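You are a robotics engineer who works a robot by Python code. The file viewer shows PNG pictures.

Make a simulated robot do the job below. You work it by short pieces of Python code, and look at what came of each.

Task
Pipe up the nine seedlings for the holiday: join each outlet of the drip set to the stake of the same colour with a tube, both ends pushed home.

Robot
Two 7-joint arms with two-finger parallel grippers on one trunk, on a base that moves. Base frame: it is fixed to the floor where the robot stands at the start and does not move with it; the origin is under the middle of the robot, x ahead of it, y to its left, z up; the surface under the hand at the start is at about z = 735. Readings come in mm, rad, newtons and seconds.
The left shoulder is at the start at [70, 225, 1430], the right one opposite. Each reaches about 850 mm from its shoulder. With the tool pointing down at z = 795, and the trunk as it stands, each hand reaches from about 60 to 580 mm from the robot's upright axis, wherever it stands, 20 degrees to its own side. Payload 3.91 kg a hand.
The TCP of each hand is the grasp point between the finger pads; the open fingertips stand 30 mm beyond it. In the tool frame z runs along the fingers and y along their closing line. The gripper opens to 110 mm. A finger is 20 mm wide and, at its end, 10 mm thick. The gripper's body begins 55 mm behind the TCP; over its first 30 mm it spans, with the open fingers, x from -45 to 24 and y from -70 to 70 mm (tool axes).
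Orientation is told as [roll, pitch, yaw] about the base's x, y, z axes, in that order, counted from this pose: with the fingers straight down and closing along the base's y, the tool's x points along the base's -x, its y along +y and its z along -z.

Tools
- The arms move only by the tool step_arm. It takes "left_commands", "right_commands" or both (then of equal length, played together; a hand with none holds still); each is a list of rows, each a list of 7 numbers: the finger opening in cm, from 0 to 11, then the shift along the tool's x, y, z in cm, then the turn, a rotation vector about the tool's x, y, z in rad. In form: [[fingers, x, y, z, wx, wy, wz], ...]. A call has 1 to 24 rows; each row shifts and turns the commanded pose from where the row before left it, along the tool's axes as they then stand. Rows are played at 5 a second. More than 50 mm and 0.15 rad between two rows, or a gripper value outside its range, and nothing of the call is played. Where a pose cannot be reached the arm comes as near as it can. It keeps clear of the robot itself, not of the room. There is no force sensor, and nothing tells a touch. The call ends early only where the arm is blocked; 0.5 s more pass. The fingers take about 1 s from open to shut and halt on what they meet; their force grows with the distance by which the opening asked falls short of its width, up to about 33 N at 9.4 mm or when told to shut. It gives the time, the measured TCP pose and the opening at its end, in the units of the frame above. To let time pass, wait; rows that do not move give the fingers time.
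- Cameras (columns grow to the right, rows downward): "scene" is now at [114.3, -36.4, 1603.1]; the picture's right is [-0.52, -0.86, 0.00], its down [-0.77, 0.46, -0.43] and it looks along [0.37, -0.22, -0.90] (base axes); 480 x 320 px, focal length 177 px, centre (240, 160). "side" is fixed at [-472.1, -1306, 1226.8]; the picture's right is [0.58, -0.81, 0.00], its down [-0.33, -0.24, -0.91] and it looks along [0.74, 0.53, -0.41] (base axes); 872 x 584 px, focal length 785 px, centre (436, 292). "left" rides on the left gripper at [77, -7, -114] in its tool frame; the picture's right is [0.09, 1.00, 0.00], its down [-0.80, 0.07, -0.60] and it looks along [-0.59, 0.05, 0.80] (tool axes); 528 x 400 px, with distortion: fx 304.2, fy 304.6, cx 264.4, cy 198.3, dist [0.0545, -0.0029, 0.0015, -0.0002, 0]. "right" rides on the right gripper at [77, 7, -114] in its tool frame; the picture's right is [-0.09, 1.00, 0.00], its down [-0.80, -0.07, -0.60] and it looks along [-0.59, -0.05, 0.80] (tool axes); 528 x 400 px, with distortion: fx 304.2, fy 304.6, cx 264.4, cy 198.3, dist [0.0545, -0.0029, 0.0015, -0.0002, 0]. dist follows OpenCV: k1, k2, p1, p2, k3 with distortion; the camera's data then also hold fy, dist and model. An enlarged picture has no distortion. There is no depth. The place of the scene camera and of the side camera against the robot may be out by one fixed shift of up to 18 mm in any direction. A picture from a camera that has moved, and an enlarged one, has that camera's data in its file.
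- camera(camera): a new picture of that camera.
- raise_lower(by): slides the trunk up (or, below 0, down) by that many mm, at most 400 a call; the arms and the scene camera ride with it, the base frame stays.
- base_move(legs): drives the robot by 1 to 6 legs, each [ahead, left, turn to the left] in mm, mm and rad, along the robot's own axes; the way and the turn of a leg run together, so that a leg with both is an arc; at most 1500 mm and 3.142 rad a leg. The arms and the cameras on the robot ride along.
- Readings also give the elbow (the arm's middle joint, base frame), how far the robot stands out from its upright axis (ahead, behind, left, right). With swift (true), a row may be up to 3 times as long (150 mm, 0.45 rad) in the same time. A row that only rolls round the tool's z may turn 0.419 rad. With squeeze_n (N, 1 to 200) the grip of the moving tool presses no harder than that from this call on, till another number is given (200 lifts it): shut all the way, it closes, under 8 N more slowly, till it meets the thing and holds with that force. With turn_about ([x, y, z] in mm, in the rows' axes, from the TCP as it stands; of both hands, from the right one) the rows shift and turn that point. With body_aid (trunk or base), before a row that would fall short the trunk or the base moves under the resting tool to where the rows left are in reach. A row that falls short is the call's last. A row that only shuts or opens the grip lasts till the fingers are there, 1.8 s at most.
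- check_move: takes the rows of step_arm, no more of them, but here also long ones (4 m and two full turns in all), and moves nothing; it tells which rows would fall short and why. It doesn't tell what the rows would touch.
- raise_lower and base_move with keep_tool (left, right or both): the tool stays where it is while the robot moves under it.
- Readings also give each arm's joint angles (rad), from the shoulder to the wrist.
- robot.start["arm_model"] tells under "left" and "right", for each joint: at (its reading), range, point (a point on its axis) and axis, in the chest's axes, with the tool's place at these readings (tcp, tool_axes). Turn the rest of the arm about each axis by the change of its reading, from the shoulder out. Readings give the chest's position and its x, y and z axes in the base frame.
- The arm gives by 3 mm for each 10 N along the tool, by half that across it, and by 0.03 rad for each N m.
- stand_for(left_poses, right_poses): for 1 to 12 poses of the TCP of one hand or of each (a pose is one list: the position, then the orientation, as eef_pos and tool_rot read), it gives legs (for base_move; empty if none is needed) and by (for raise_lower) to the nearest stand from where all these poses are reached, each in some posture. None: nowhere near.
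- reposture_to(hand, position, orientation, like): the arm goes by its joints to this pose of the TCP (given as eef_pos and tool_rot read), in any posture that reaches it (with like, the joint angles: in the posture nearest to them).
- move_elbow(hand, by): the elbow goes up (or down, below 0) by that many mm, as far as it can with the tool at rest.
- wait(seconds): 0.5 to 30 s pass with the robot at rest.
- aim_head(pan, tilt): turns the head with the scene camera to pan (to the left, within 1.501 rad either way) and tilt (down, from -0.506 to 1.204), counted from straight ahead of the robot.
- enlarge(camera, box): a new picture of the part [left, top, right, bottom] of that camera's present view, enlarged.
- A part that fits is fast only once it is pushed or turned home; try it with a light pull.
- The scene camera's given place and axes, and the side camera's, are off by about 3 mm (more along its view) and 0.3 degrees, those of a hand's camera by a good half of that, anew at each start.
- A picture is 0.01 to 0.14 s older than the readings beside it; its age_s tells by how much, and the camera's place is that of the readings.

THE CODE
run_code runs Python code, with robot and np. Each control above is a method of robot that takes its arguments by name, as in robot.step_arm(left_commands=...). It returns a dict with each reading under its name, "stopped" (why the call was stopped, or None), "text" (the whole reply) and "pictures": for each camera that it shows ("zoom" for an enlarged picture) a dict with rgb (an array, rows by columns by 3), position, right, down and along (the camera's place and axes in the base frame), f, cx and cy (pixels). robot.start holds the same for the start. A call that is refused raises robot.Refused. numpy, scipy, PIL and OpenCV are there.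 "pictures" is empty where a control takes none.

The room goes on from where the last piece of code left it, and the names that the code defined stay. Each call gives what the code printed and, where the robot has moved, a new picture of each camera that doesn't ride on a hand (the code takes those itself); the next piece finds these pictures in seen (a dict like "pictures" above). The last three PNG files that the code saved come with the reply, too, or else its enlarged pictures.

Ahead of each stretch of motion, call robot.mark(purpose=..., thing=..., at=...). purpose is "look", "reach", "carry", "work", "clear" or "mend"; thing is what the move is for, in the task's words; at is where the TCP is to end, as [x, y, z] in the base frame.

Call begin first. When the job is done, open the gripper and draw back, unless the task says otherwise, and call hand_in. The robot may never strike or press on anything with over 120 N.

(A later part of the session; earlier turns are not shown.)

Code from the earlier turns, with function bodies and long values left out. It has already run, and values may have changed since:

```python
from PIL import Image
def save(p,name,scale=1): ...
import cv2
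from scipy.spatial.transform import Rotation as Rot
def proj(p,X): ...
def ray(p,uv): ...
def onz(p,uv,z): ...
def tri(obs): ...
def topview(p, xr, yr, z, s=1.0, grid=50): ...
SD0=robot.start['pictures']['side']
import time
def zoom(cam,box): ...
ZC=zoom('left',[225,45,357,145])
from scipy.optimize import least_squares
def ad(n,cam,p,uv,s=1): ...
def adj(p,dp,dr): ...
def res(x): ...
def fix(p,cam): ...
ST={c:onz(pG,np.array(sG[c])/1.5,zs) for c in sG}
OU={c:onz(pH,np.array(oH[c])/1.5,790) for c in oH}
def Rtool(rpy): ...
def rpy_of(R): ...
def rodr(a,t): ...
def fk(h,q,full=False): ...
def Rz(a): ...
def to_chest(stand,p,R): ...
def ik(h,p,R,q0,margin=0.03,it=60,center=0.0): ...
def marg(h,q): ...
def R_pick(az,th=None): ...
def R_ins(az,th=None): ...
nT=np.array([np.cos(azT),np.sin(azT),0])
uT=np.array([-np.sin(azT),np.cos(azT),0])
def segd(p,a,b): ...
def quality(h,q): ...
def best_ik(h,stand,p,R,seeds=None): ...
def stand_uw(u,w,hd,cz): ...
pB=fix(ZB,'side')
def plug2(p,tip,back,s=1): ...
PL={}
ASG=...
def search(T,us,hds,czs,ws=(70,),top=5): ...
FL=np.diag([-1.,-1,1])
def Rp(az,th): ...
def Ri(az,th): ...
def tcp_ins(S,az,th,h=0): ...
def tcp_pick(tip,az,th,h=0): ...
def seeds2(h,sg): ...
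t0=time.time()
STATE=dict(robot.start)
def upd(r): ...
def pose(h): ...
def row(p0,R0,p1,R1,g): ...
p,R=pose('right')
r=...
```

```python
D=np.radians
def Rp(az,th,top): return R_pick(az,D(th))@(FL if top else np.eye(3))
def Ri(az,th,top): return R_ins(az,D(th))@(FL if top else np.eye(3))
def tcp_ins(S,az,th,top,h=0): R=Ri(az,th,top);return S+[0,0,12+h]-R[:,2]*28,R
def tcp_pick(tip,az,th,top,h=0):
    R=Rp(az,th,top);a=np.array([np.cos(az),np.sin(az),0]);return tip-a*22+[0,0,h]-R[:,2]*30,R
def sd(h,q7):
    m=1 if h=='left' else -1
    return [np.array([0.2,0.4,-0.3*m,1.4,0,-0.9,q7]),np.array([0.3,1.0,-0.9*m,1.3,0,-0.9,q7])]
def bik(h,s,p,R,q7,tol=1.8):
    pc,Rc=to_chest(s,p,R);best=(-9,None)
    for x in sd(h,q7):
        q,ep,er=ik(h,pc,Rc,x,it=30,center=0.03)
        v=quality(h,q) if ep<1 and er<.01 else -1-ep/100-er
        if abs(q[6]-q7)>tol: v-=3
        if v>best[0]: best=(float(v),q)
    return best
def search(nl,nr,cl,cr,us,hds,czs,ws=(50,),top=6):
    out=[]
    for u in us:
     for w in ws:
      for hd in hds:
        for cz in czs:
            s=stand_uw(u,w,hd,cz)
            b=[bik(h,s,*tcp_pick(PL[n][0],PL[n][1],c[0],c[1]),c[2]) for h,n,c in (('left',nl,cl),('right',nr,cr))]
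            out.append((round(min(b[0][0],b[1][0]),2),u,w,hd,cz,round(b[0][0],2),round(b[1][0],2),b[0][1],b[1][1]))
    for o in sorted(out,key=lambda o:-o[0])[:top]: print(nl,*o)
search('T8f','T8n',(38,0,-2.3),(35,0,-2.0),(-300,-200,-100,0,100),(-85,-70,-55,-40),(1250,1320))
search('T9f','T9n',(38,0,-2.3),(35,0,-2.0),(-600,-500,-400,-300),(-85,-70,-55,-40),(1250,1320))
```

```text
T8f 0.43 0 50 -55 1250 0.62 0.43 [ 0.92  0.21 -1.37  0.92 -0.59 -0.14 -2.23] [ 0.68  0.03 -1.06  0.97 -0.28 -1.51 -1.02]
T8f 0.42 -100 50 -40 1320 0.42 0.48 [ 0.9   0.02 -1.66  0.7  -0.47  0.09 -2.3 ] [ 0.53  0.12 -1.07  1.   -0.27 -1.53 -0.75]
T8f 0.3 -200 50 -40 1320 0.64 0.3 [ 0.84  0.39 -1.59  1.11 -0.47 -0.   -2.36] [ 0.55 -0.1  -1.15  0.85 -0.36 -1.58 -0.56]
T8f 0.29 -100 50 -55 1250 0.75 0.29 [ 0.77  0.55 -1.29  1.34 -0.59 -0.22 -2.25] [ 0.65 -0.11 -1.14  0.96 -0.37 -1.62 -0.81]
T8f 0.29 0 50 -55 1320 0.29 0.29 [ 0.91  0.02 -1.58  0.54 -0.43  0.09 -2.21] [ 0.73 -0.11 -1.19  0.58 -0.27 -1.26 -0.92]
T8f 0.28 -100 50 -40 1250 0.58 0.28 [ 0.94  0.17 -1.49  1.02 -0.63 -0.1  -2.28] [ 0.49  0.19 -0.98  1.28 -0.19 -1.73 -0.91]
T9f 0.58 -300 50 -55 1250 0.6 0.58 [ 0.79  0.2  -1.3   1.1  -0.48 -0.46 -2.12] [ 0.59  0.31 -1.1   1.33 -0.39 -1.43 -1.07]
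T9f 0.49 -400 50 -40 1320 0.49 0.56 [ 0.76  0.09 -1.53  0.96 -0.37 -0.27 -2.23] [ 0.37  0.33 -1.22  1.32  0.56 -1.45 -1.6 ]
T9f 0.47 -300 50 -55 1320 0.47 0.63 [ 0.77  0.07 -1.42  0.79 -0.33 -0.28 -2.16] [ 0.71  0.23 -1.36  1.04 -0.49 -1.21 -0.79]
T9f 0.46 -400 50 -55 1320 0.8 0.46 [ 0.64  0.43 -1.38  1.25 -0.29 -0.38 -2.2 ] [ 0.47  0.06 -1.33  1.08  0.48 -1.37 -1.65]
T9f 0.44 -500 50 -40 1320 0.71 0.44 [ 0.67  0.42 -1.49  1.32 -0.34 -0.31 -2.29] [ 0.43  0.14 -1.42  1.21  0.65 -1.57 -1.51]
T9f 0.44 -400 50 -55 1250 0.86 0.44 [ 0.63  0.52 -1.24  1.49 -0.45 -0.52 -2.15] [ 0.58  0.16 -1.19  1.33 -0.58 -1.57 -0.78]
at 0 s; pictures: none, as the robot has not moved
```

```python
from scipy.ndimage import gaussian_filter1d, map_coordinates, gaussian_filter
GRIP={'left':110.,'right':110.}
def slerp(Ra,Rb,t): return Ra@Rot.from_rotvec(Rot.from_matrix(Ra.T@Rb).as_rotvec()*t).as_matrix()
def plan(ways,v=44,w=0.135,starts=None,smooth=0.18,ease=True,slow_end=0,nmax=None):
    # ways: hand -> list of (p,R,g); returns hand -> list of (p,R,g) at 5 Hz (first = start)
    K=max(len(x) for x in ways.values());N=40*K;dense={}
    for h,W in ways.items():
        s0=starts[h] if starts else pose(h)+(GRIP[h],)
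        W=[s0]+[(np.array(a,float),b,c) for a,b,c in W];k=len(W)-1;P=[];Q=[];G=[]
        for s in np.linspace(0,k,N+1):
            i=min(int(s),k-1);t=s-i
            P.append(W[i][0]*(1-t)+W[i+1][0]*t);q=Rot.from_matrix(slerp(W[i][1],W[i+1][1],t)).as_quat()
            if Q and q@Q[-1]<0:q=-q
            Q.append(q);G.append(W[i][2]*(1-t)+W[i+1][2]*t)
        X=np.c_[np.array(P),np.array(Q),np.array(G)]
        if k>1 and smooth:
            Xe=np.r_[2*X[0]-X[:0:-1],X,2*X[-1]-X[-2::-1]];X=gaussian_filter1d(Xe,smooth*N/k,axis=0)[N:2*N+1]
        X[:,3:7]/=np.linalg.norm(X[:,3:7],axis=1)[:,None];dense[h]=X
    c=np.zeros(N)+1e-6
    for X in dense.values():
        d=np.diff(X,axis=0);c=np.maximum(c,np.maximum(np.linalg.norm(d[:,:3],axis=1)/v,2*np.linalg.norm(d[:,3:7],axis=1)/w))
    S=np.r_[0,np.cumsum(c)];tot=S[-1];n=max(2,int(np.ceil(tot)))
    while True:
        k=np.arange(n);wt=np.minimum(1,np.minimum((k+1)/2.0,(n-k)/(2.5+slow_end))) if ease else np.ones(n)
        if tot/wt.sum()<=1.0: break
        n+=1
    T=np.r_[0,np.cumsum(wt)]/wt.sum()*tot;idx=np.interp(T,S,np.arange(N+1));out={}
    for h,X in dense.items():
        Y=np.stack([np.interp(idx,np.arange(N+1),X[:,j]) for j in range(8)],1)
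        out[h]=[(y[:3],Rot.from_quat(y[3:7]).as_matrix(),float(np.clip(y[7],0,110))) for y in Y]
    return out
def rows_of(tr): return [row(a[0],a[1],b[0],b[1],b[2]) for a,b in zip(tr[:-1],tr[1:])]
def check(tr):
    n=len(next(iter(tr.values())));idx=np.unique(np.round(np.linspace(0,n-1,min(n,25))).astype(int))
    return robot.check_move(**{h+'_commands':rows_of([t[i] for i in idx]) for h,t in tr.items()})['text']
def play(tr,quiet=False,**kw):
    RW={h:rows_of(t) for h,t in tr.items()};n=len(next(iter(RW.values())));m=int(np.ceil(n/24));cuts=np.round(np.linspace(0,n,m+1)).astype(int)
    for a,b in zip(cuts[:-1],cuts[1:]):
        r=upd(robot.step_arm(**{h+'_commands':x[a:b] for h,x in RW.items()},**kw))
        if r['stopped']: print('STOPPED',r['text']);raise RuntimeError('stopped')
    for h,t in tr.items():
        GRIP[h]=t[-1][2];p,R=pose(h)
        if not quiet: print(h,n,'rows; err',p-t[-1][0],np.degrees(Rot.from_matrix(R@t[-1][1].T).as_rotvec()),'w',STATE[h+'_gripper_width'],'q',np.array(STATE[h+'_joint angles']))
    return r
def go(ways,quiet=False,**kw):
    tr=plan(ways,**kw);t=check(tr)
    if t!='every row is in reach': print(t);raise RuntimeError('not in reach')
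    return play(tr,quiet)
def cur_stand(): x,y,hd=STATE['robot x, y, heading'];return (x,y,hd,STATE['chest position'][2])
def leg_to(s,fr=None):
    x,y,hd=(fr or cur_stand())[:3];d=Rz(-hd)@[s[0]-x,s[1]-y,0];t=s[2]-hd
    if abs(t)>1e-4: d=Rz(-t/2)@d*(t/2)/np.sin(t/2)
    return [float(d[0]),float(d[1]),float(t)]
def rel(s_from,s_to,p,R):
    # a pose as seen from stand s_from, carried along to stand s_to
    B=Rz(s_to[2]-s_from[2]);return B@(p-[s_from[0],s_from[1],s_from[3]])+[s_to[0],s_to[1],s_to[3]],B@R
# ---- plug model fit
SH=dict(rs=2.7,Ls=11.,rb=6.,Lb=22.,rc=4.,Lc=6.,ch=0.9)
def sil3d(cam,tip,a,sh=None,parts=None):
    sh=sh or SH;ch=sh['ch'];t1=sh['Ls'];t2=t1+sh['Lb'];t3=t2+sh['Lc']
    v=cam-(tip-a*20);n=v-a*(v@a);n/=np.linalg.norm(n);s=np.cross(a,n)
    out=[];cy=[(ch,t1,sh['rs'],8,'s'),(t1+.6,t2-.6,sh['rb'],16,'b'),(t2,t3-.5,sh['rc'],4,'c')]
    for ta,tb,r,k,nm in cy:
        if parts and nm not in parts: continue
        for t in np.linspace(ta+.4,tb-.4,k):
            c=tip-a*t;vv=cam-c;d=vv@n;ph=np.arccos(r/d)
            for sg in(1,-1): out.append((t,r,sg*ph,0,sg))
    front=(cam-tip)@a>0
    for t,r,fw,nm,k in [(0,sh['rs']-ch,1,'s',5),(t1+.2,sh['rb']-.2,1,'b',14),(t2-.2,sh['rb']-.2,-1,'b',14)]:
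        if parts and nm not in parts: continue
        facing=((cam-(tip-a*t))@a)*fw>0
        for ph in np.linspace(-1.2,1.2,k): out.append((t,r,ph+(np.pi if facing else 0),1,fw))
    return np.array(out)
def sil(p,tip,a,S):
    cam=p['position'];v=cam-(tip-a*20);n=v-a*(v@a);n/=np.linalg.norm(n);s=np.cross(a,n)
    t,r,ph,kind,sg=S.T;rad=np.cos(ph)[:,None]*n+np.sin(ph)[:,None]*s;X=tip-t[:,None]*a+r[:,None]*rad
    tan=np.where(kind[:,None]==0,a,-np.sin(ph)[:,None]*n+np.cos(ph)[:,None]*s);outw=np.where(kind[:,None]==0,rad,sg[:,None]*a)
    uv=proj(p,X);T=proj(p,X+.2*tan)-uv;N=np.c_[T[:,1],-T[:,0]];N/=np.linalg.norm(N,axis=1)[:,None]+1e-9
    N*=np.sign(np.sum(N*(proj(p,X+.2*outw)-uv),1))[:,None];return uv,N,X
def hulls(p,tip,a,sh=None):
    sh=sh or SH;e1=np.cross(a,[.3,.5,.8]);e1/=np.linalg.norm(e1);e2=np.cross(a,e1);ph=np.linspace(0,2*np.pi,48)[:,None];C=np.cos(ph)*e1+np.sin(ph)*e2
    t1=sh['Ls'];t2=t1+sh['Lb'];H=[]
    for prof in ([(0,sh['rs']-sh['ch']),(sh['ch'],sh['rs']),(t1,sh['rs'])],[(t1,sh['rb']),(t2,sh['rb'])],[(t2,sh['rc']),(t2+sh['Lc'],sh['rc'])]):
        H.append(cv2.convexHull(np.concatenate([proj(p,tip-a*t+r*C) for t,r in prof]).astype(np.float32)))
    return H
def finger_block(h,p,X,pw=None):
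    # which points X are hidden by the fingers of hand h
    P,R=pw or pose(h);c=R.T@(p['position']-P);Y=(X-P)@R;w=max(STATE[h+'_gripper_width'],11.5)/2;hid=np.zeros(len(X),bool)
    d=c-Y;d/=np.linalg.norm(d,axis=1)[:,None]
    for t in np.arange(0,90,1.0):
        Z=Y+d*t;hid|=(abs(Z[:,0])<10.7)&(Z[:,2]<30.7)&(abs(Z[:,1])>w-.8)&(abs(Z[:,1])<w+np.where(Z[:,2]>5,10.5,17))
    return hid
def vis(p,tip,a,sh=None,parts=None,hand=None):
    S=sil3d(p['position'],tip,a,sh,parts);uv,N,X=sil(p,tip,a,S);mm=p['f']/((tip-p['position'])@p['along']);H=hulls(p,tip,a,sh)
    ok=np.array([all(cv2.pointPolygonTest(hh,tuple(map(float,u+n*.6*mm)),False)<0 for hh in H) for u,n in zip(uv,N)])
    if hand: ok&=~finger_block(hand,p,X)
    hh,ww=p['rgb'].shape[:2];ok&=(uv[:,0]>2)&(uv[:,1]>2)&(uv[:,0]<ww-2)&(uv[:,1]<hh-2)
    return S[ok],mm
def samp(I,uv): return np.stack([map_coordinates(I[...,k],[uv[...,1]-.5,uv[...,0]-.5],order=1,mode='nearest') for k in range(3)],-1)
def prep(p,sig=1.0):
    if '_I' not in p: p['_I']=gaussian_filter(np.sqrt(np.asarray(p['rgb'],float))*16,(sig,sig,0))
    return p['_I']
def edges(p,uv,N,R):
    ds=np.arange(-R-1.5,R+1.51,.5);C=samp(prep(p),uv[:,None]+N[:,None]*ds[None,:,None])
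    g=np.linalg.norm(C[:,4:]-C[:,:-4],axis=2)/2;dd=ds[2:-2];gw=g*np.exp(-.5*(dd/(R*1.2))**2)
    k=np.clip(gw.argmax(1),1,len(dd)-2);i=np.arange(len(uv));a,b,c=g[i,k-1],g[i,k],g[i,k+1]
    off=np.clip(.5*(a-c)/np.minimum(a-2*b+c,-1e-6),-1,1)*.5
    return uv+N*(dd[k]+off)[:,None],np.clip(b/8,0,1)
def axis_of(az,el): return np.array([np.cos(az)*np.cos(el),np.sin(az)*np.cos(el),np.sin(el)])
def fit_plug(views,tip0,a0,sig_p=(20,20,1),sig_a=(.5,.03),e1=None,parts=None,hand=None,radii=(2.5,1.5,.8,.5,.4),axesP=None,init=None):
    # sig_a: prior for turning toward e1 and toward e2
    e1=np.cross([0,0,1.],a0) if e1 is None else e1-a0*(e1@a0);e1=e1/np.linalg.norm(e1);e2=np.cross(a0,e1);A=np.eye(3) if axesP is None else axesP
    def mk(x): a=a0+x[3]*e1+x[4]*e2;return tip0+A@x[:3],a/np.linalg.norm(a)
    x=np.zeros(5) if init is None else np.array(init,float);sig=np.r_[sig_p,sig_a]
    for R in radii:
        tip,a=mk(x);M=[]
        for p in views:
            S,mm=vis(p,tip,a,parts=parts,hand=hand);uv,N,X=sil(p,tip,a,S);E,w=edges(p,uv,N,max(R*mm,2));M.append((p,S,N,E,w,mm))
        def f(x):
            tip,a=mk(x);r=[np.sum((sil(p,tip,a,S)[0]-E)*N,1)/mm*w/(R*.4) for p,S,N,E,w,mm in M];return np.concatenate(r)
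        r0=f(x);wt=1/np.sqrt(1+r0**2)
        for it in range(3):
            x=least_squares(lambda x:np.r_[f(x)*wt,x/sig],x,max_nfev=6).x;wt=1/np.sqrt(1+f(x)**2)
    tip,a=mk(x);r=f(x)*R*.4;return tip,a,float(np.median(abs(r))),float(np.mean(np.concatenate([m[4] for m in M])))
def overlay(p,plugs=(),pts=(),s=1,circles=()):
    im=np.ascontiguousarray(np.asarray(p['rgb']).astype(np.uint8))
    if s!=1: im=cv2.resize(im,None,fx=s,fy=s,interpolation=cv2.INTER_CUBIC if s>1 else cv2.INTER_AREA)
    for tip,a in plugs:
        for hh in hulls(p,tip,a): cv2.polylines(im,[np.round((hh*s-.5)*16).astype(np.int32)],True,(255,40,40),1,cv2.LINE_AA,4)
    for X in pts:
        u=proj(p,X)[0]*s;cv2.drawMarker(im,(int(u[0]),int(u[1])),(0,255,255),cv2.MARKER_CROSS,9,1)
    ph=np.linspace(0,2*np.pi,48)
    for X,r in circles: cv2.polylines(im,[np.round((proj(p,X+r*np.c_[np.cos(ph),np.sin(ph),0*ph])*s-.5)*16).astype(np.int32)],True,(0,255,255),1,cv2.LINE_AA,4)
    return im
def montage(ims,name):
    H=max(i.shape[0] for i in ims);Image.fromarray(np.concatenate([np.pad(i,((0,H-i.shape[0]),(0,4),(0,0))) for i in ims],1)).save(name)
F=[]
for n in('T2l','T2r'):
    r=fit_plug([ZC],PL[n][0],axis_of(PL[n][1],0));print(n,r);F.append(r[:2])
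F2=[]
for n in('T9f','T9n'):
    r=fit_plug([pB],PL[n][0],axis_of(PL[n][1],0));print(n,r);F2.append(r[:2])
montage([overlay(ZC,F,s=2)],'a.png');montage([overlay(pB,F2,s=1.5)],'b.png')
```

```text
T2l (array([478.41, 180.21, 743.36]), array([-0.96,  0.29,  0.03]), 0.09716842298744939, 0.969571830123988)
T2r (array([468.06, 139.26, 742.96]), array([-0.97,  0.23,  0.04]), 0.1131062692452035, 0.9924109517256731)
T9f (array([ 208.45, -853.94,  743.38]), array([-0.25, -0.97,  0.02]), 0.0945817391345094, 0.8675710527570579)
T9n (array([ 172.4, -843.5,  743.5]), array([-0.17, -0.98,  0.05]), 0.22920082516647564, 0.8861542229699605)
at 0 s; pictures: a.png, b.png
```

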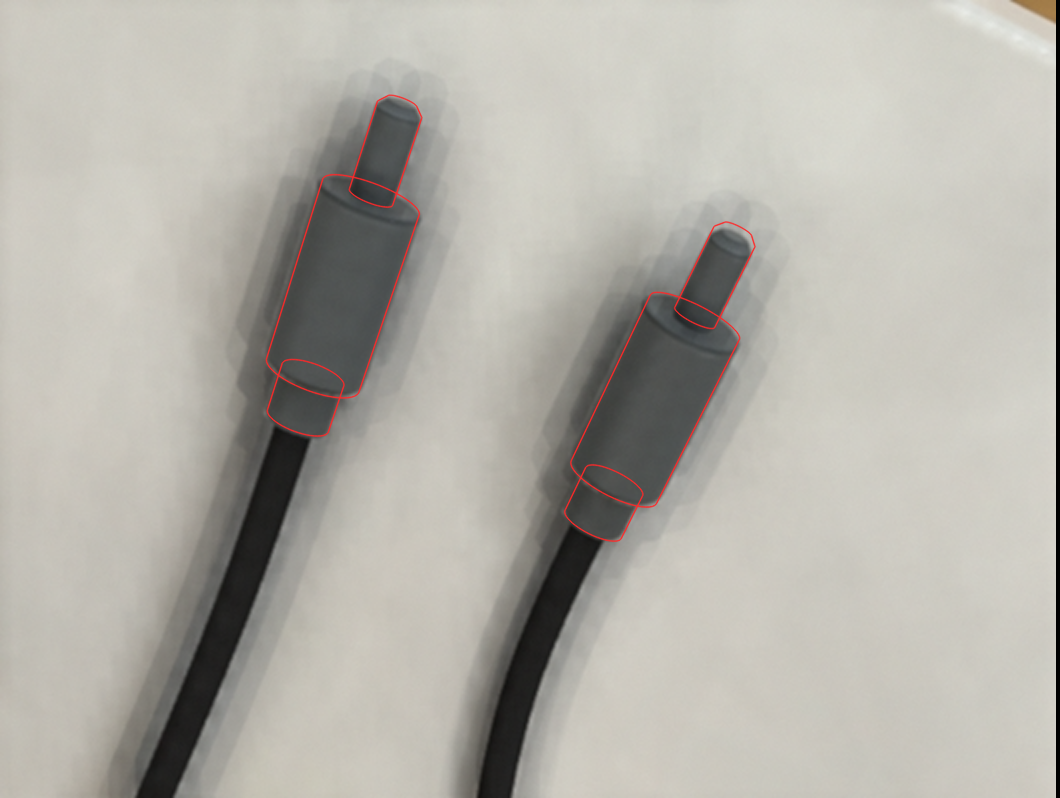

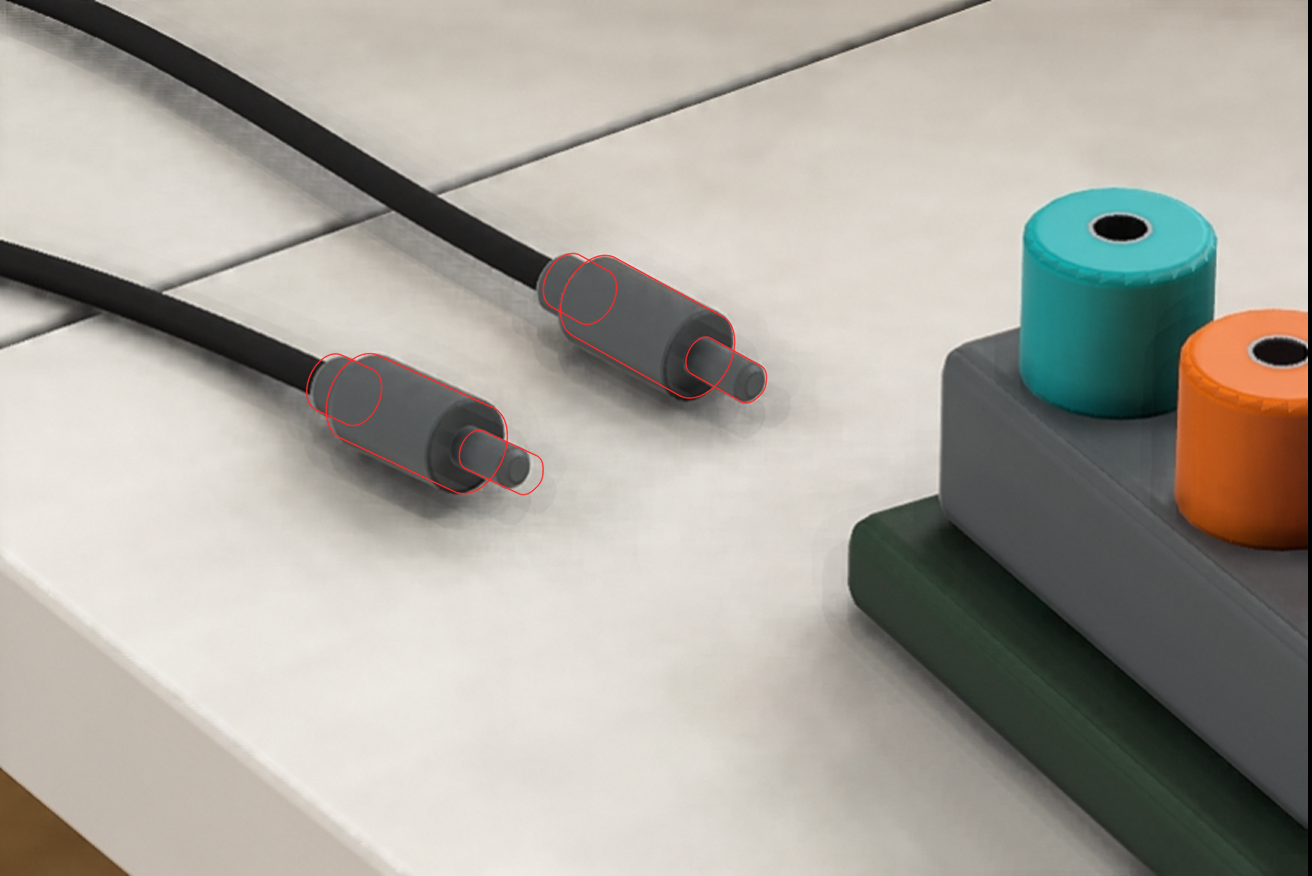

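```python
SH.update(Ls=10.,rs=2.6)
def zoom_at(cam,p,X,half,asp=None):
    u=proj(p,X)[0];H,W=p['rgb'].shape[:2];hw=half*(asp or W/H);hh=half
    x0=np.clip(u[0]-hw,0,W-2*hw);y0=np.clip(u[1]-hh,0,H-2*hh)
    return zoom(cam,[x0,y0,x0+2*hw,y0+2*hh])
def pic(cam): return robot.camera(camera=cam)['pictures'][cam]
def draw_fingers(im,p,h,s=1,w=None,pw=None):
    P,R=pw or pose(h);w=(w or STATE[h+'_gripper_width'])/2
    for sg in(1,-1):
        pts=np.array([[10,sg*w,-20],[10,sg*w,30],[-10,sg*w,30],[-10,sg*w,-20]]);u=proj(p,P+pts@R.T)*s
        cv2.polylines(im,[np.round((u-.5)*16).astype(np.int32)],False,(0,255,0),1,cv2.LINE_AA,4)
        u=proj(p,P+np.array([[10,sg*w,30],[10,sg*(w+10),30]])@R.T)*s
        cv2.polylines(im,[np.round((u-.5)*16).astype(np.int32)],False,(0,255,0),1,cv2.LINE_AA,4)
    return im
FZ={}
for h,nm in(('left','a.png'),('right','b.png')):
    P,R=pose(h);p=pic(h);ims=[]
    for sg in(-1,1):
        z=zoom_at(h,p,P+R@[0,sg*55,22],40);FZ[h,sg]=(z,P,R,STATE[h+'_gripper_width']);ims.append(draw_fingers(overlay(z),z,h))
    montage(ims,nm);print(R.T@(p['position']-P),R.T@p['along'],R.T@p['right'])
```

```text
[  78.74   -6.12 -115.94] [-0.59  0.05  0.8 ] [ 0.09  1.   -0.  ]
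[  74.72    6.7  -115.43] [-0.59 -0.05  0.8 ] [-0.09  1.    0.  ]
at 0 s; pictures: a.png, b.png
```

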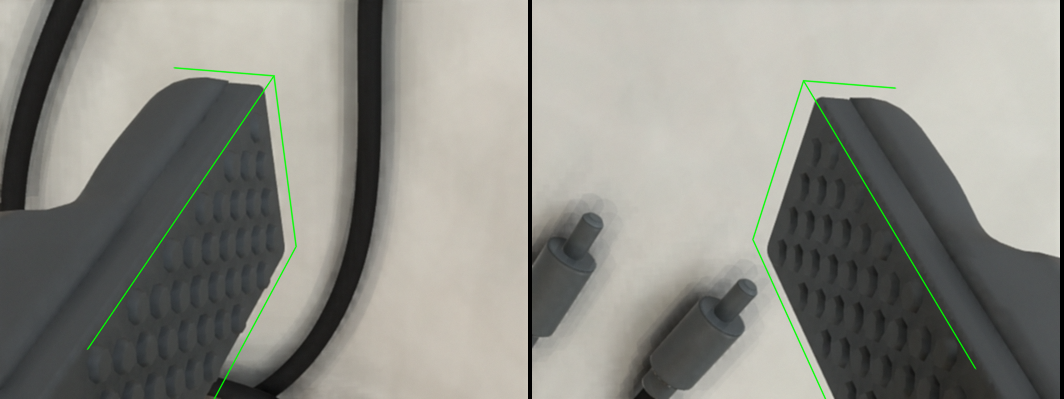

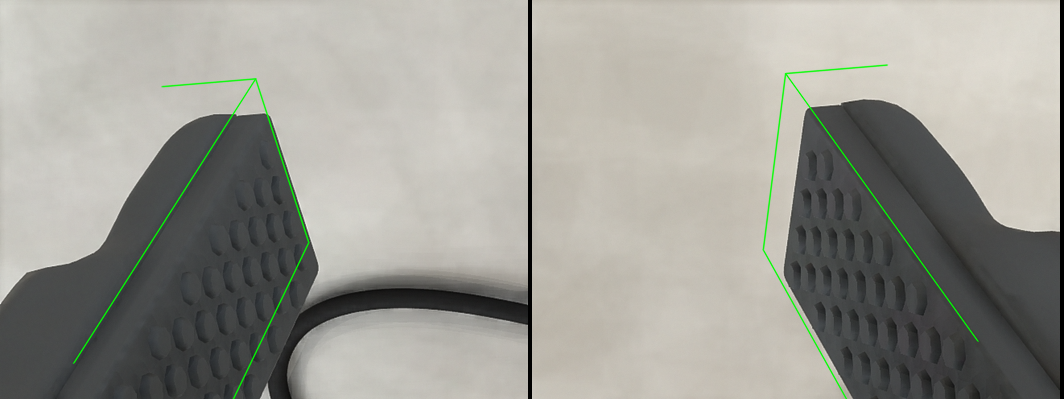

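```python
CP={('left',-1):[(263,85),(285,250)],('left',1):[(285,97),(234,249)],('right',-1):[(269,113),(319,268)],('right',1):[(274,108),(251,275)]}
def res(x):
    r=[]
    for j,h in enumerate(('left','right')):
        for sg in(-1,1):
            z,P,R,w=FZ[h,sg];q=adj(z,R@x[6*j:6*j+3],R@x[6*j+3:6*j+6]/1000)
            for xx,uv in zip((1,-1),CP[h,sg]): r+=list((proj(q,P+R@[xx*x[12],sg*(w/2+x[13]),30+x[14]])[0]-uv)/1.0)
        r+=list(x[6*j:6*j+3]/2)+list(x[6*j+3:6*j+6]/2.5)
    return np.r_[r,(x[12]-10)/1,x[13]/.5,x[14]/.3]
s=least_squares(res,np.r_[np.zeros(12),10,0,0]);print(s.cost,s.x)
for j,h in enumerate(('left','right')):
    z,P,R,w=FZ[h,1];print(h,R.T@(z['position']-P)+s.x[6*j:6*j+3])
HC={h:s.x[6*j:6*j+6].copy() for j,h in enumerate(('left','right'))}
for i in range(3):
    r=robot.camera(camera='left');print(r['text'][:300],r['pictures']['left']['position'])
```

```text
5.256103409123714 [-0.36 -0.16  2.67  1.95 -0.27 -3.66  2.6  -1.37  1.47  0.06  1.02  0.5   9.57  0.5  -0.09]
left [  78.38   -6.28 -113.28]
right [  77.32    5.33 -113.95]
taken [ 406.2  123.5 1044.7]
taken [ 406.2  123.5 1044.7]
taken [ 406.2  123.5 1044.7]
at 0 s; pictures: none, as the robot has not moved
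```

```python
def hfix(p,h):
    P,R=pose(h);return adj(p,R@HC[h][:3],R@HC[h][3:]/1000)
def turnway(p0,R0,p1,R1,dz,g0,g1,n=6,lift=0,bulge=(0,0,0)):
    # straight line, turning by about dz (rad) round the vertical plus what is left
    W=[];Rr=Rz(-dz)@R1
    for t in np.linspace(0,1,n+1)[1:]:
        b=4*t*(1-t);W.append((p0*(1-t)+p1*t+np.array([0,0,lift*b])+np.array(bulge)*b,Rz(dz*t)@slerp(R0,Rr,t),g0+(g1-g0)*t))
    return W
def dry(stand,seq):
    # seq: hand -> list of (p,R,g) in the world, as from 'stand'; checked from the present posture
    out={}
    for h,W in seq.items():
        out[h]=[pose(h)+(GRIP[h],)]+[rel(stand,cur_stand(),p,R)+(g,) for p,R,g in W]
    n=max(len(t) for t in out.values())
    for t in out.values(): t+=[t[-1]]*(n-len(t))
    return check(out)
for s8 in (stand_uw(-40,50,-52,1250),stand_uw(0,50,-55,1250),stand_uw(-100,50,-45,1250)):
    seq={}
    for h,n,th,dz in(('left','T8f',38,-235),('right','T8n',35,125)):
        p0,R0=rel(cur_stand(),s8,*pose(h));p0[2]+=180
        p1,R1=tcp_pick(PL[n][0],PL[n][1],th,0,70);p2_,_=tcp_pick(PL[n][0],PL[n][1],th,0,0)
        W=[(p0,R0,110)]+turnway(p0,R0,p1,R1,D(dz),110,28,n=10)+[(p2_,R1,28)]
        print(h,p0,p1,dry(s8,{h:W}))
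```

```text
left [ 435.69 -356.45  928.5 ] [ 359.95 -532.81  836.64] left hand would fall short: row 1, 2, 3, 4, 5, 6, 7, 8, 9, 10, 11, 12 (row 1: the arm would meet the robot's body; short by 92.0 mm and 0.0 rad; another posture of the arm reaches the last pose; with body_aid the robot looks for a place from which the rows are in reach)
right [  96.15 -561.58  937.3 ] [ 325.69 -512.14  837.57] right hand would fall short: row 1, 2, 3, 4, 5, 6, 7, 8, 9, 10, 11 (row 1: the arm would meet the robot's body; short by 158.0 mm and 0.0 rad; another posture of the arm reaches the last pose; with body_aid the robot looks for a place from which the rows are in reach)
left [ 431.86 -339.03  928.5 ] [ 359.95 -532.81  836.64] left hand would fall short: row 1, 2, 3, 4, 5, 6, 7, 8, 9, 10, 11, 12 (row 1: the arm would meet the robot's body; short by 92.0 mm and 0.0 rad; another posture of the arm reaches the last pose; with body_aid the robot looks for a place from which the rows are in reach)
right [  82.05 -526.11  937.3 ] [ 325.69 -512.14  837.57] right hand would fall short: row 1, 2, 3, 4, 5, 6, 7, 8, 9 (row 1: the arm would meet the robot's body; short by 158.0 mm and 0.0 rad; another posture of the arm reaches the last pose; with body_aid the robot looks for a place from which the rows are in reach)
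left [ 450.76 -362.31  928.5 ] [ 359.95 -532.81  836.64] left hand would fall short: row 1, 2, 3, 4, 5, 6, 7, 8, 9, 10, 11, 12 (row 1: the arm would meet the robot's body; short by 92.0 mm and 0.0 rad; another posture of the arm reaches the last pose; with body_aid the robot looks for a place from which the rows are in reach)
right [ 138.75 -607.3   937.3 ] [ 325.69 -512.14  837.57] right hand would fall short: row 1, 2, 3, 4, 5, 6, 7, 8, 9, 10, 11 (row 1: the arm would meet the robot's body; short by 158.0 mm and 0.0 rad; another posture of the arm reaches the last pose; with body_aid the robot looks for a place from which the rows are in reach)
at 0 s; pictures: scene, side
```

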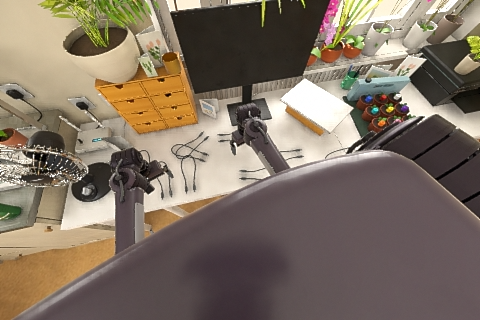

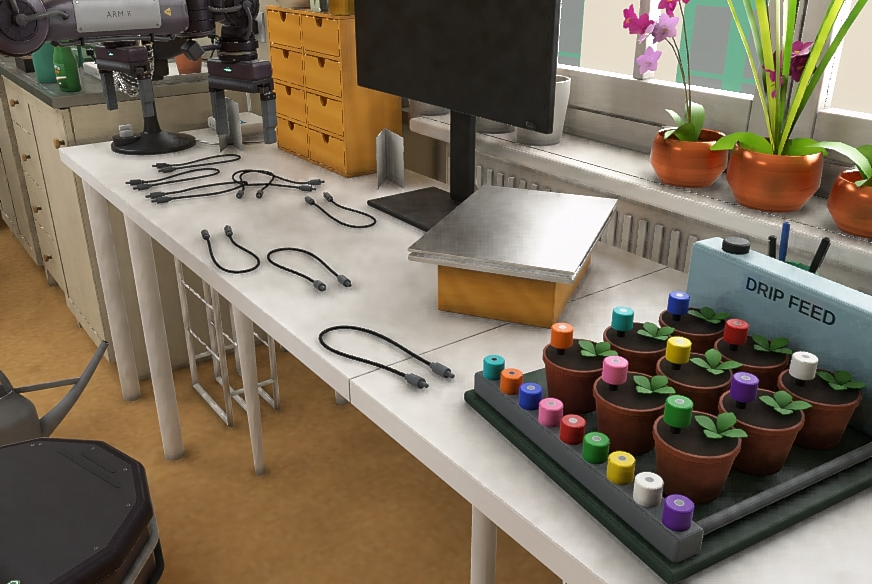

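```python
def predict(h,stand,tr,q0=None):
    q=np.array(STATE[h+'_joint angles'] if q0 is None else q0);Q=[]
    for p,R,g in tr:
        q,ep,er=ik(h,*to_chest(stand,p,R),q,it=12,center=0.01);Q.append((q,ep,er))
    return Q
for s8 in (stand_uw(-40,50,-52,1250),stand_uw(0,50,-55,1250),stand_uw(-100,50,-45,1250)):
    seq={};cs=cur_stand()
    for h,n,th,dz,off in(('left','T8f',38,-235,np.zeros(3)),('right','T8n',35,125,-nT*190+[0,0,30])):
        p0,R0=rel(cs,s8,*pose(h))
        p1,R1=tcp_pick(PL[n][0],PL[n][1],th,0,70);p2_,_=tcp_pick(PL[n][0],PL[n][1],th,0,0)
        seq[h]=turnway(p0,R0,p1+off,R1,D(dz),110,28,n=12)
        print(h,dry(s8,{h:seq[h]+[(p1,R1,28),(p2_,R1,28)]})[:400])
    print('both',dry(s8,seq)[:400])
```

```text
left every row is in reach
right every row is in reach
both every row is in reach
left every row is in reach
right every row is in reach
both every row is in reach
left every row is in reach
right right hand would fall short: row 8, 9, 10, 11, 12, 13 (row 8: joint 6 at its end (1 is at the shoulder); short by 17.0 mm and 0.175 rad; another posture of the arm reaches the last pose; with body_aid the robot looks for a place from which the rows are in reach)
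both right hand would fall short: row 8, 9, 10, 11, 12 (row 8: joint 6 at its end (1 is at the shoulder); short by 17.0 mm and 0.175 rad; another posture of the arm reaches the last pose; with body_aid the robot looks for a place from which the rows are in reach)
at 0 s; pictures: scene, side
```

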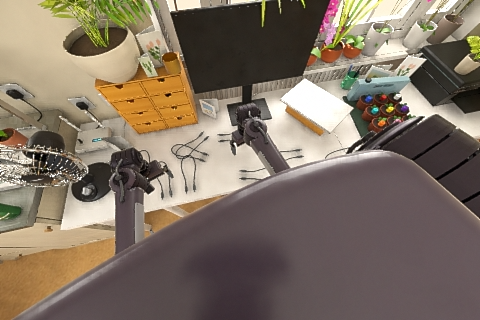

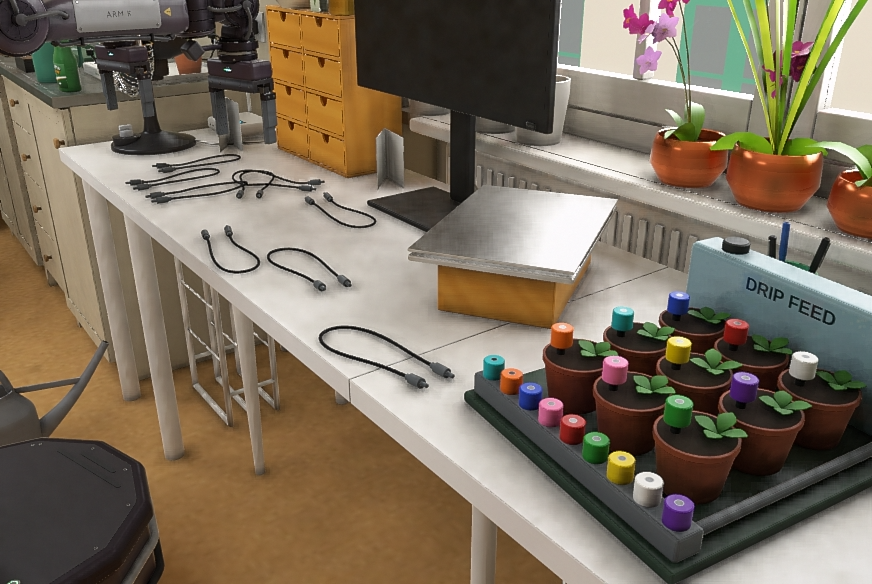

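```python
s8=stand_uw(-40,50,-52,1250);cs=cur_stand();ways={}
for h,n,th,dz,off in(('left','T8f',38,-235,np.zeros(3)),('right','T8n',35,125,-nT*190+[0,0,30])):
    p1,R1=tcp_pick(PL[n][0],PL[n][1],th,0,70)
    if h=='left': robot.mark(purpose='reach',thing='tube',at=[float(v) for v in p1])
    ways[h]=turnway(*pose(h),*rel(s8,cs,p1+off,R1),D(dz),110,28,n=12)
go(ways,w=0.147)
r=upd(robot.base_move(legs=[leg_to(s8)]));print(r['text'],s8)
```

```text
STOPPED clock: 2.9
left_eef_pos: [493.0, 111.4, 940.5]
left_tool_rot: [0.011, 0.076, -0.475]
left_gripper_width: 95.1
left_joint angles: [0.23, -0.049, -0.248, 1.358, -0.178, -1.665, -0.045]
left_elbow: [155.2, 205.8, 1140.5]
right_eef_pos: [430.2, -251.7, 950.8]
right_tool_rot: [0.001, 0.068, 0.245]
right_gripper_width: 94.8
right_joint angles: [-0.017, 0.077, -0.077, 1.676, 0.414, -1.731, -0.581]
right_elbow: [82.4, -245.9, 1129.9]
left joints allow a turn about the tool's z of: [4.014, -3.316]
right joints allow a turn about the tool's z of: [0.0, -3.665]
trunk travel left (down, up): [-925.0, 15.0]
robot x, y, heading: [-0.5, -0.2, 0.001]
stands out: [557.0, 265.0, 282.0, 315.0]
chest position: [4.3, -0.1, 1430.4]
chest axes: [[1.0, 0.0, -0.0029], [0.0, 1.0, 0.0003], [0.0029, -0.0003, 1.0]]
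head pan, tilt: [-0.541, 1.124]
stopped in row 6 (left hand): the arm was blocked (arm near the robot's body); the commanded pose is now the measured one
Traceback (most recent call last):
  File "code21", line 7, in <module>
    go(ways,w=0.147)
    ~~^^^^^^^^^^^^^^
  File "code16", line 49, in go
    return play(tr,quiet)
  File "code16", line 41, in play
    if r['stopped']: print('STOPPED',r['text']);raise RuntimeError('stopped')
                                                ^^^^^^^^^^^^^^^^^^^^^^^^^^^^^
RuntimeError: stopped
at 3 s; pictures: scene, side
```

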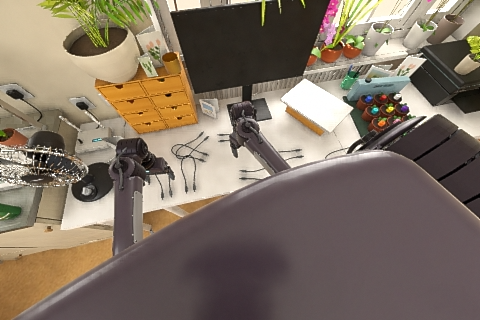

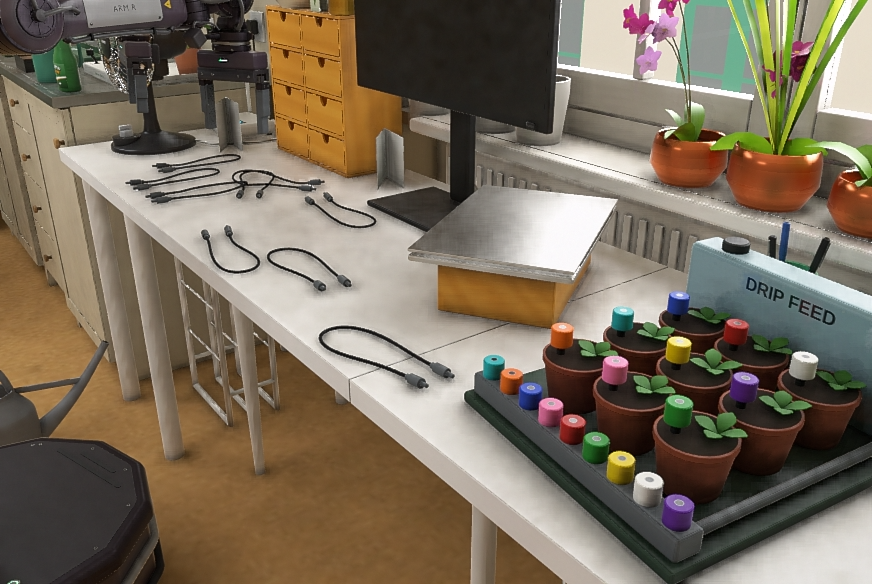

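```python
GRIP.update(left=95,right=95)
def rollway(p0,R0,p1,R1,hint,g0,g1,n=8,lift=0,bulge=(0,0,0),lead=1.0):
    # tool z swings directly; roll about tool z is the one nearest to hint (rad)
    c=np.cross(R0[:,2],R1[:,2]);ang=np.arctan2(np.linalg.norm(c),R0[:,2]@R1[:,2]);ax=c/(np.linalg.norm(c)+1e-12)
    M=(rodr(ax,ang)@R0).T@R1;ro=np.arctan2(M[1,0],M[0,0]);ro+=2*np.pi*np.round((hint-ro)/(2*np.pi));W=[]
    for t in np.linspace(0,1,n+1)[1:]:
        b=4*t*(1-t);ts=1-(1-t)**lead
        W.append((p0*(1-t)+p1*t+np.array([0,0,lift*b])+np.array(bulge)*b,rodr(ax,ang*ts)@R0@Rz(ro*t),g0+(g1-g0)*t))
    return W
def camclear(h,q):
    p,R,pts,axs=fk(h,q,True);return segd(p+R@np.array([85,0,-122.]),pts[3],pts[4])
def predict(h,stand,tr,q0=None,center=0.004):
    q=np.array(STATE[h+'_joint angles'] if q0 is None else q0);Q=[]
    for p,R,g in tr:
        q,ep,er=ik(h,*to_chest(stand,p,R),q,it=11,center=center);Q.append(np.r_[q,ep,er,marg(h,q),camclear(h,q)])
    return np.array(Q)
def report(tr,stand=None,q0=None,step=0):
    out={}
    for h,t in tr.items():
        Q=predict(h,stand or cur_stand(),t,None if q0 is None else q0[h]);out[h]=Q[-1,:7]
        print(h,len(t)-1,'rows; end q',Q[-1,:7],'max err %.1f %.3f'%(Q[:,7].max(),Q[:,8].max()),'min margin %.2f@%d'%(Q[1:,9].min(),Q[1:,9].argmin()+1),'cam %.0f@%d'%(Q[1:,10].min(),Q[1:,10].argmin()+1))
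        if step: print(Q[::step])
    return out
print(camclear('left',STATE['left_joint angles']),camclear('right',STATE['right_joint angles']))
cs=cur_stand();ways={}
for h,n,th,ro,off in(('left','T8f',38,205,np.zeros(3)),('right','T8n',35,-110,-nT*190+[0,0,30]-uT*40)):
    p1,R1=tcp_pick(PL[n][0],PL[n][1],th,0,70)
    ways[h]=rollway(*pose(h),*rel(s8,cs,p1+off,R1),D(ro),95,28,n=12,lead=1.5)
tr=plan(ways,w=0.147);report(tr,step=4);print(check(tr))
```

```text
60.9582015036973 70.01989731725943
left 28 rows; end q [ 0.7   0.25 -0.84  1.21 -0.89 -0.5  -2.46] max err 0.0 0.000 min margin 0.25@9 cam 63@1
[[  0.24  -0.05  -0.25   1.34  -0.18  -1.66  -0.05   0.     0.     0.35  61.49]
 [  0.22  -0.11  -0.14   1.37  -0.41  -1.59  -0.38   0.     0.     0.29  74.22]
 [  0.24  -0.15  -0.04   1.36  -0.7   -1.49  -0.74   0.     0.     0.25  94.32]
 [  0.29  -0.11  -0.04   1.31  -0.96  -1.33  -1.02   0.     0.     0.29 115.88]
 [  0.37   0.01  -0.21   1.27  -1.08  -1.08  -1.32   0.     0.     0.39 139.59]
 [  0.46   0.13  -0.42   1.26  -1.04  -0.83  -1.71   0.     0.     0.43 160.12]
 [  0.57   0.21  -0.64   1.24  -0.96  -0.63  -2.13   0.     0.     0.51 172.35]
 [  0.7    0.25  -0.84   1.21  -0.89  -0.5   -2.46   0.     0.     0.54 176.46]]
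right 28 rows; end q [ 0.15  0.59 -0.76  2.05 -0.23 -1.89 -1.13] max err 0.0 0.000 min margin 0.12@28 cam 71@1
[[-0.01  0.07 -0.07  1.66  0.41 -1.73 -0.58  0.    0.    0.28 70.52]
 [-0.06  0.16 -0.18  1.76  0.33 -1.69 -0.63  0.    0.    0.31 76.05]
 [-0.08  0.29 -0.31  1.84  0.25 -1.68 -0.66  0.    0.    0.33 79.71]
 [-0.05  0.42 -0.45  1.91  0.15 -1.69 -0.7   0.    0.    0.32 81.09]
 [ 0.01  0.53 -0.58  1.96  0.05 -1.72 -0.74  0.    0.    0.29 81.68]
 [ 0.08  0.58 -0.69  2.   -0.06 -1.77 -0.83  0.    0.    0.23 83.54]
 [ 0.13  0.6  -0.75  2.03 -0.17 -1.84 -0.97  0.    0.    0.17 88.5 ]
 [ 0.15  0.59 -0.76  2.05 -0.23 -1.89 -1.13  0.    0.    0.12 95.89]]
every row is in reach
at 3 s; pictures: scene, side
```

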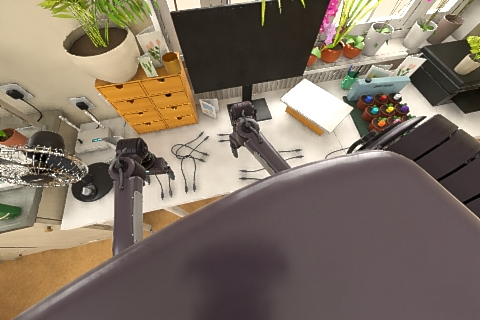

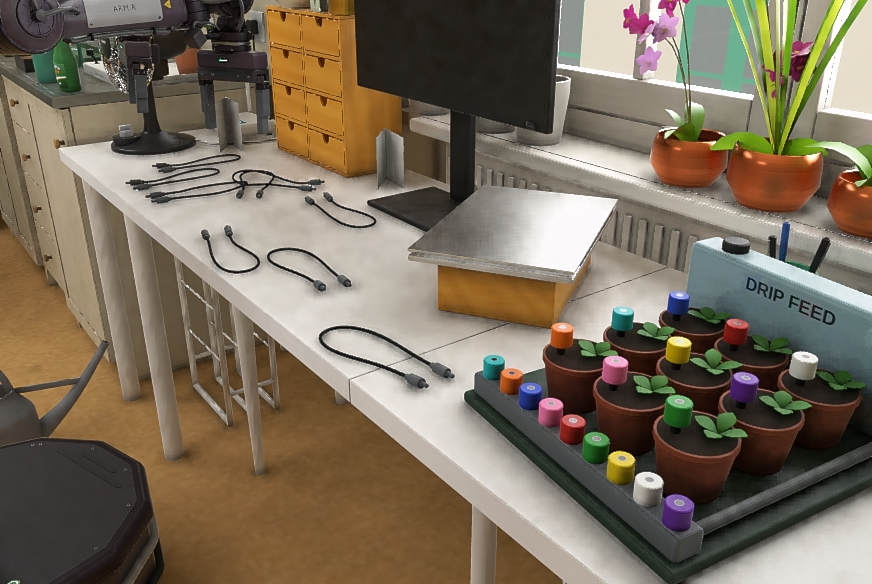

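```python
ways={}
for h,n,th,ro,off in(('left','T8f',38,205,np.zeros(3)),('right','T8n',35,-110,-nT*185-uT*90)):
    p1,R1=tcp_pick(PL[n][0],PL[n][1],th,0,70)
    ways[h]=rollway(*pose(h),*rel(s8,cs,p1+off,R1),D(ro),95,28,n=12,lead=1.5)
tr=plan(ways,w=0.147);report(tr);t=check(tr);print(t);assert t=='every row is in reach'
play(tr)
r=upd(robot.base_move(legs=[leg_to(s8)]));print(r['text'],s8)
```

```text
left 28 rows; end q [ 0.7   0.25 -0.84  1.21 -0.89 -0.5  -2.46] max err 0.0 0.000 min margin 0.25@9 cam 63@1
right 28 rows; end q [ 0.14  0.62 -0.68  1.93 -0.25 -1.73 -1.17] max err 0.0 0.000 min margin 0.28@28 cam 72@1
every row is in reach
left 28 rows; err [-0.21  0.47 -0.34] [-0.02 -0.06  0.05] w 28.0 q [ 0.62  0.21 -0.71  1.24 -0.92 -0.59 -2.54]
right 28 rows; err [-0.55  0.11  1.53] [ 0.21 -0.03  0.09] w 28.1 q [ 0.13  0.61 -0.67  1.95 -0.28 -1.74 -1.16]
clock: 13.8
left_eef_pos: [363.9, -530.0, 1016.3]
left_tool_rot: [0.001, 0.664, 1.189]
left_gripper_width: 28.0
left_joint angles: [0.621, 0.211, -0.705, 1.239, -0.923, -0.59, -2.543]
left_elbow: [408.4, -81.0, 1200.0]
right_eef_pos: [125.3, -539.1, 1019.4]
right_tool_rot: [-0.004, 0.608, 1.221]
right_gripper_width: 28.1
right_joint angles: [0.131, 0.614, -0.67, 1.948, -0.279, -1.738, -1.155]
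right_elbow: [-194.2, -384.1, 1183.0]
trunk travel left (down, up): [-925.0, 15.0]
robot x, y, heading: [35.5, -55.7, -0.9]
stands out: [618.0, 265.0, 354.0, 466.0]
chest position: [38.4, -58.1, 1430.5]
chest axes: [[0.6194, -0.785, -0.0038], [0.785, 0.6194, 0.0001], [0.0023, -0.0031, 1.0]]
head pan, tilt: [-0.541, 1.124] (np.float64(34.911575643399), np.float64(-53.676641904046406), np.float64(-0.9075712110370514), 1250)
at 14 s; pictures: scene, side
```

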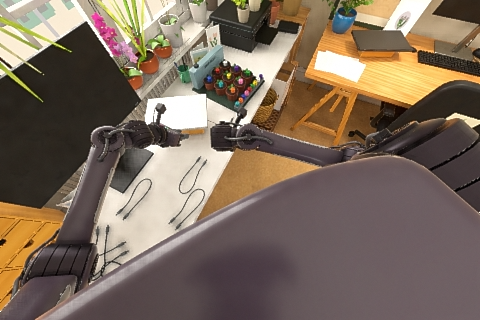

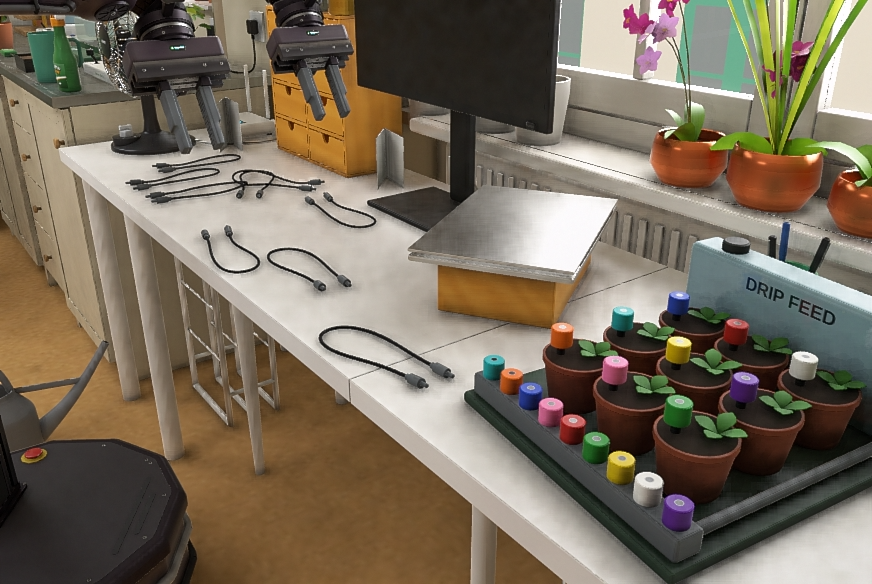

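```python
def hpic(h): return hfix(pic(h),h)
def hzoom(h,X,mm=30,p=None):
    p=p or hpic(h);half=max(mm*p['f']/((X-p['position'])@p['along']),33.4);return hfix(zoom_at(h,p,X,half),h)
def szoom(X,mm=30):
    p=fix(SD0,'side');half=max(mm*p['f']/((X-p['position'])@p['along']),48.7);return fix(zoom_at('side',p,X,half),'side')
mid=(PL['T8f'][0]+PL['T8n'][0])/2+[7,18,0]
A1=hzoom('left',mid,45);B1=hzoom('right',mid,45);RF=hpic('right');SC1=pic('scene')
robot.mark(purpose='reach',thing='tube',at=[float(v) for v in tcp_pick(*PL['T8f'][:2],38,0,70)[0]])
r=upd(robot.raise_lower(by=-180));print(pose('left')[0],pose('right')[0],STATE['chest position'])
A2=hzoom('left',mid,40);S8=szoom(mid,40)
out=[]
for n in('T8f','T8n'):
    t0_,a0=PL[n][0],axis_of(PL[n][1],0)
    fs=[fit_plug([p],t0_,a0,sig_p=(20,20,.1),radii=(5,3,1.5,.8,.5,.4)) for p in(A1,A2,B1,S8)]
    for f in fs: print(n,f)
    out.append(fs)
montage([overlay(p,[out[0][i][:2],out[1][i][:2]]) for i,p in enumerate((A1,A2))],'a.png')
montage([overlay(B1,[out[0][2][:2],out[1][2][:2]]),overlay(S8,[out[0][3][:2],out[1][3][:2]],s=.68)],'b.png')
montage([overlay(SC1,s=2),overlay(RF)],'c.png')
```

```text
[ 362.7 -530.   838.3] [ 125.5 -538.4  840.1] [37.9, -57.7, 1250.5]
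T8f (array([ 347.03, -572.36,  743.  ]), array([-0.39, -0.92,  0.05]), 0.07686348367214613, 0.8547930707058726)
T8f (array([ 347.93, -573.38,  742.99]), array([-0.39, -0.92,  0.06]), 0.08047414976586852, 0.9240471886429189)
T8f (array([ 344.6 , -574.56,  743.01]), array([-0.37, -0.93, -0.04]), 0.04337852523413415, 0.5243773530861255)
T8f (array([ 343.97, -573.81,  743.01]), array([-0.38, -0.93, -0.02]), 0.09197267414497769, 0.8700153241541977)
T8n (array([ 315.14, -547.21,  743.  ]), array([-0.22, -0.98, -0.01]), 0.09229636870748606, 0.48935425330073873)
T8n (array([ 312.28, -546.35,  743.  ]), array([-0.31, -0.95, -0.  ]), 0.02836738435510124, 0.32757724028444934)
T8n (array([ 308.31, -547.29,  743.  ]), array([-0.44, -0.9 , -0.02]), 0.022960319516307906, 0.256013442446957)
T8n (array([ 310.9 , -552.96,  743.01]), array([-0.4 , -0.91,  0.06]), 0.15463982588690972, 0.9345253355167451)
at 17 s; pictures: scene, side, a.png, b.png, c.png
```

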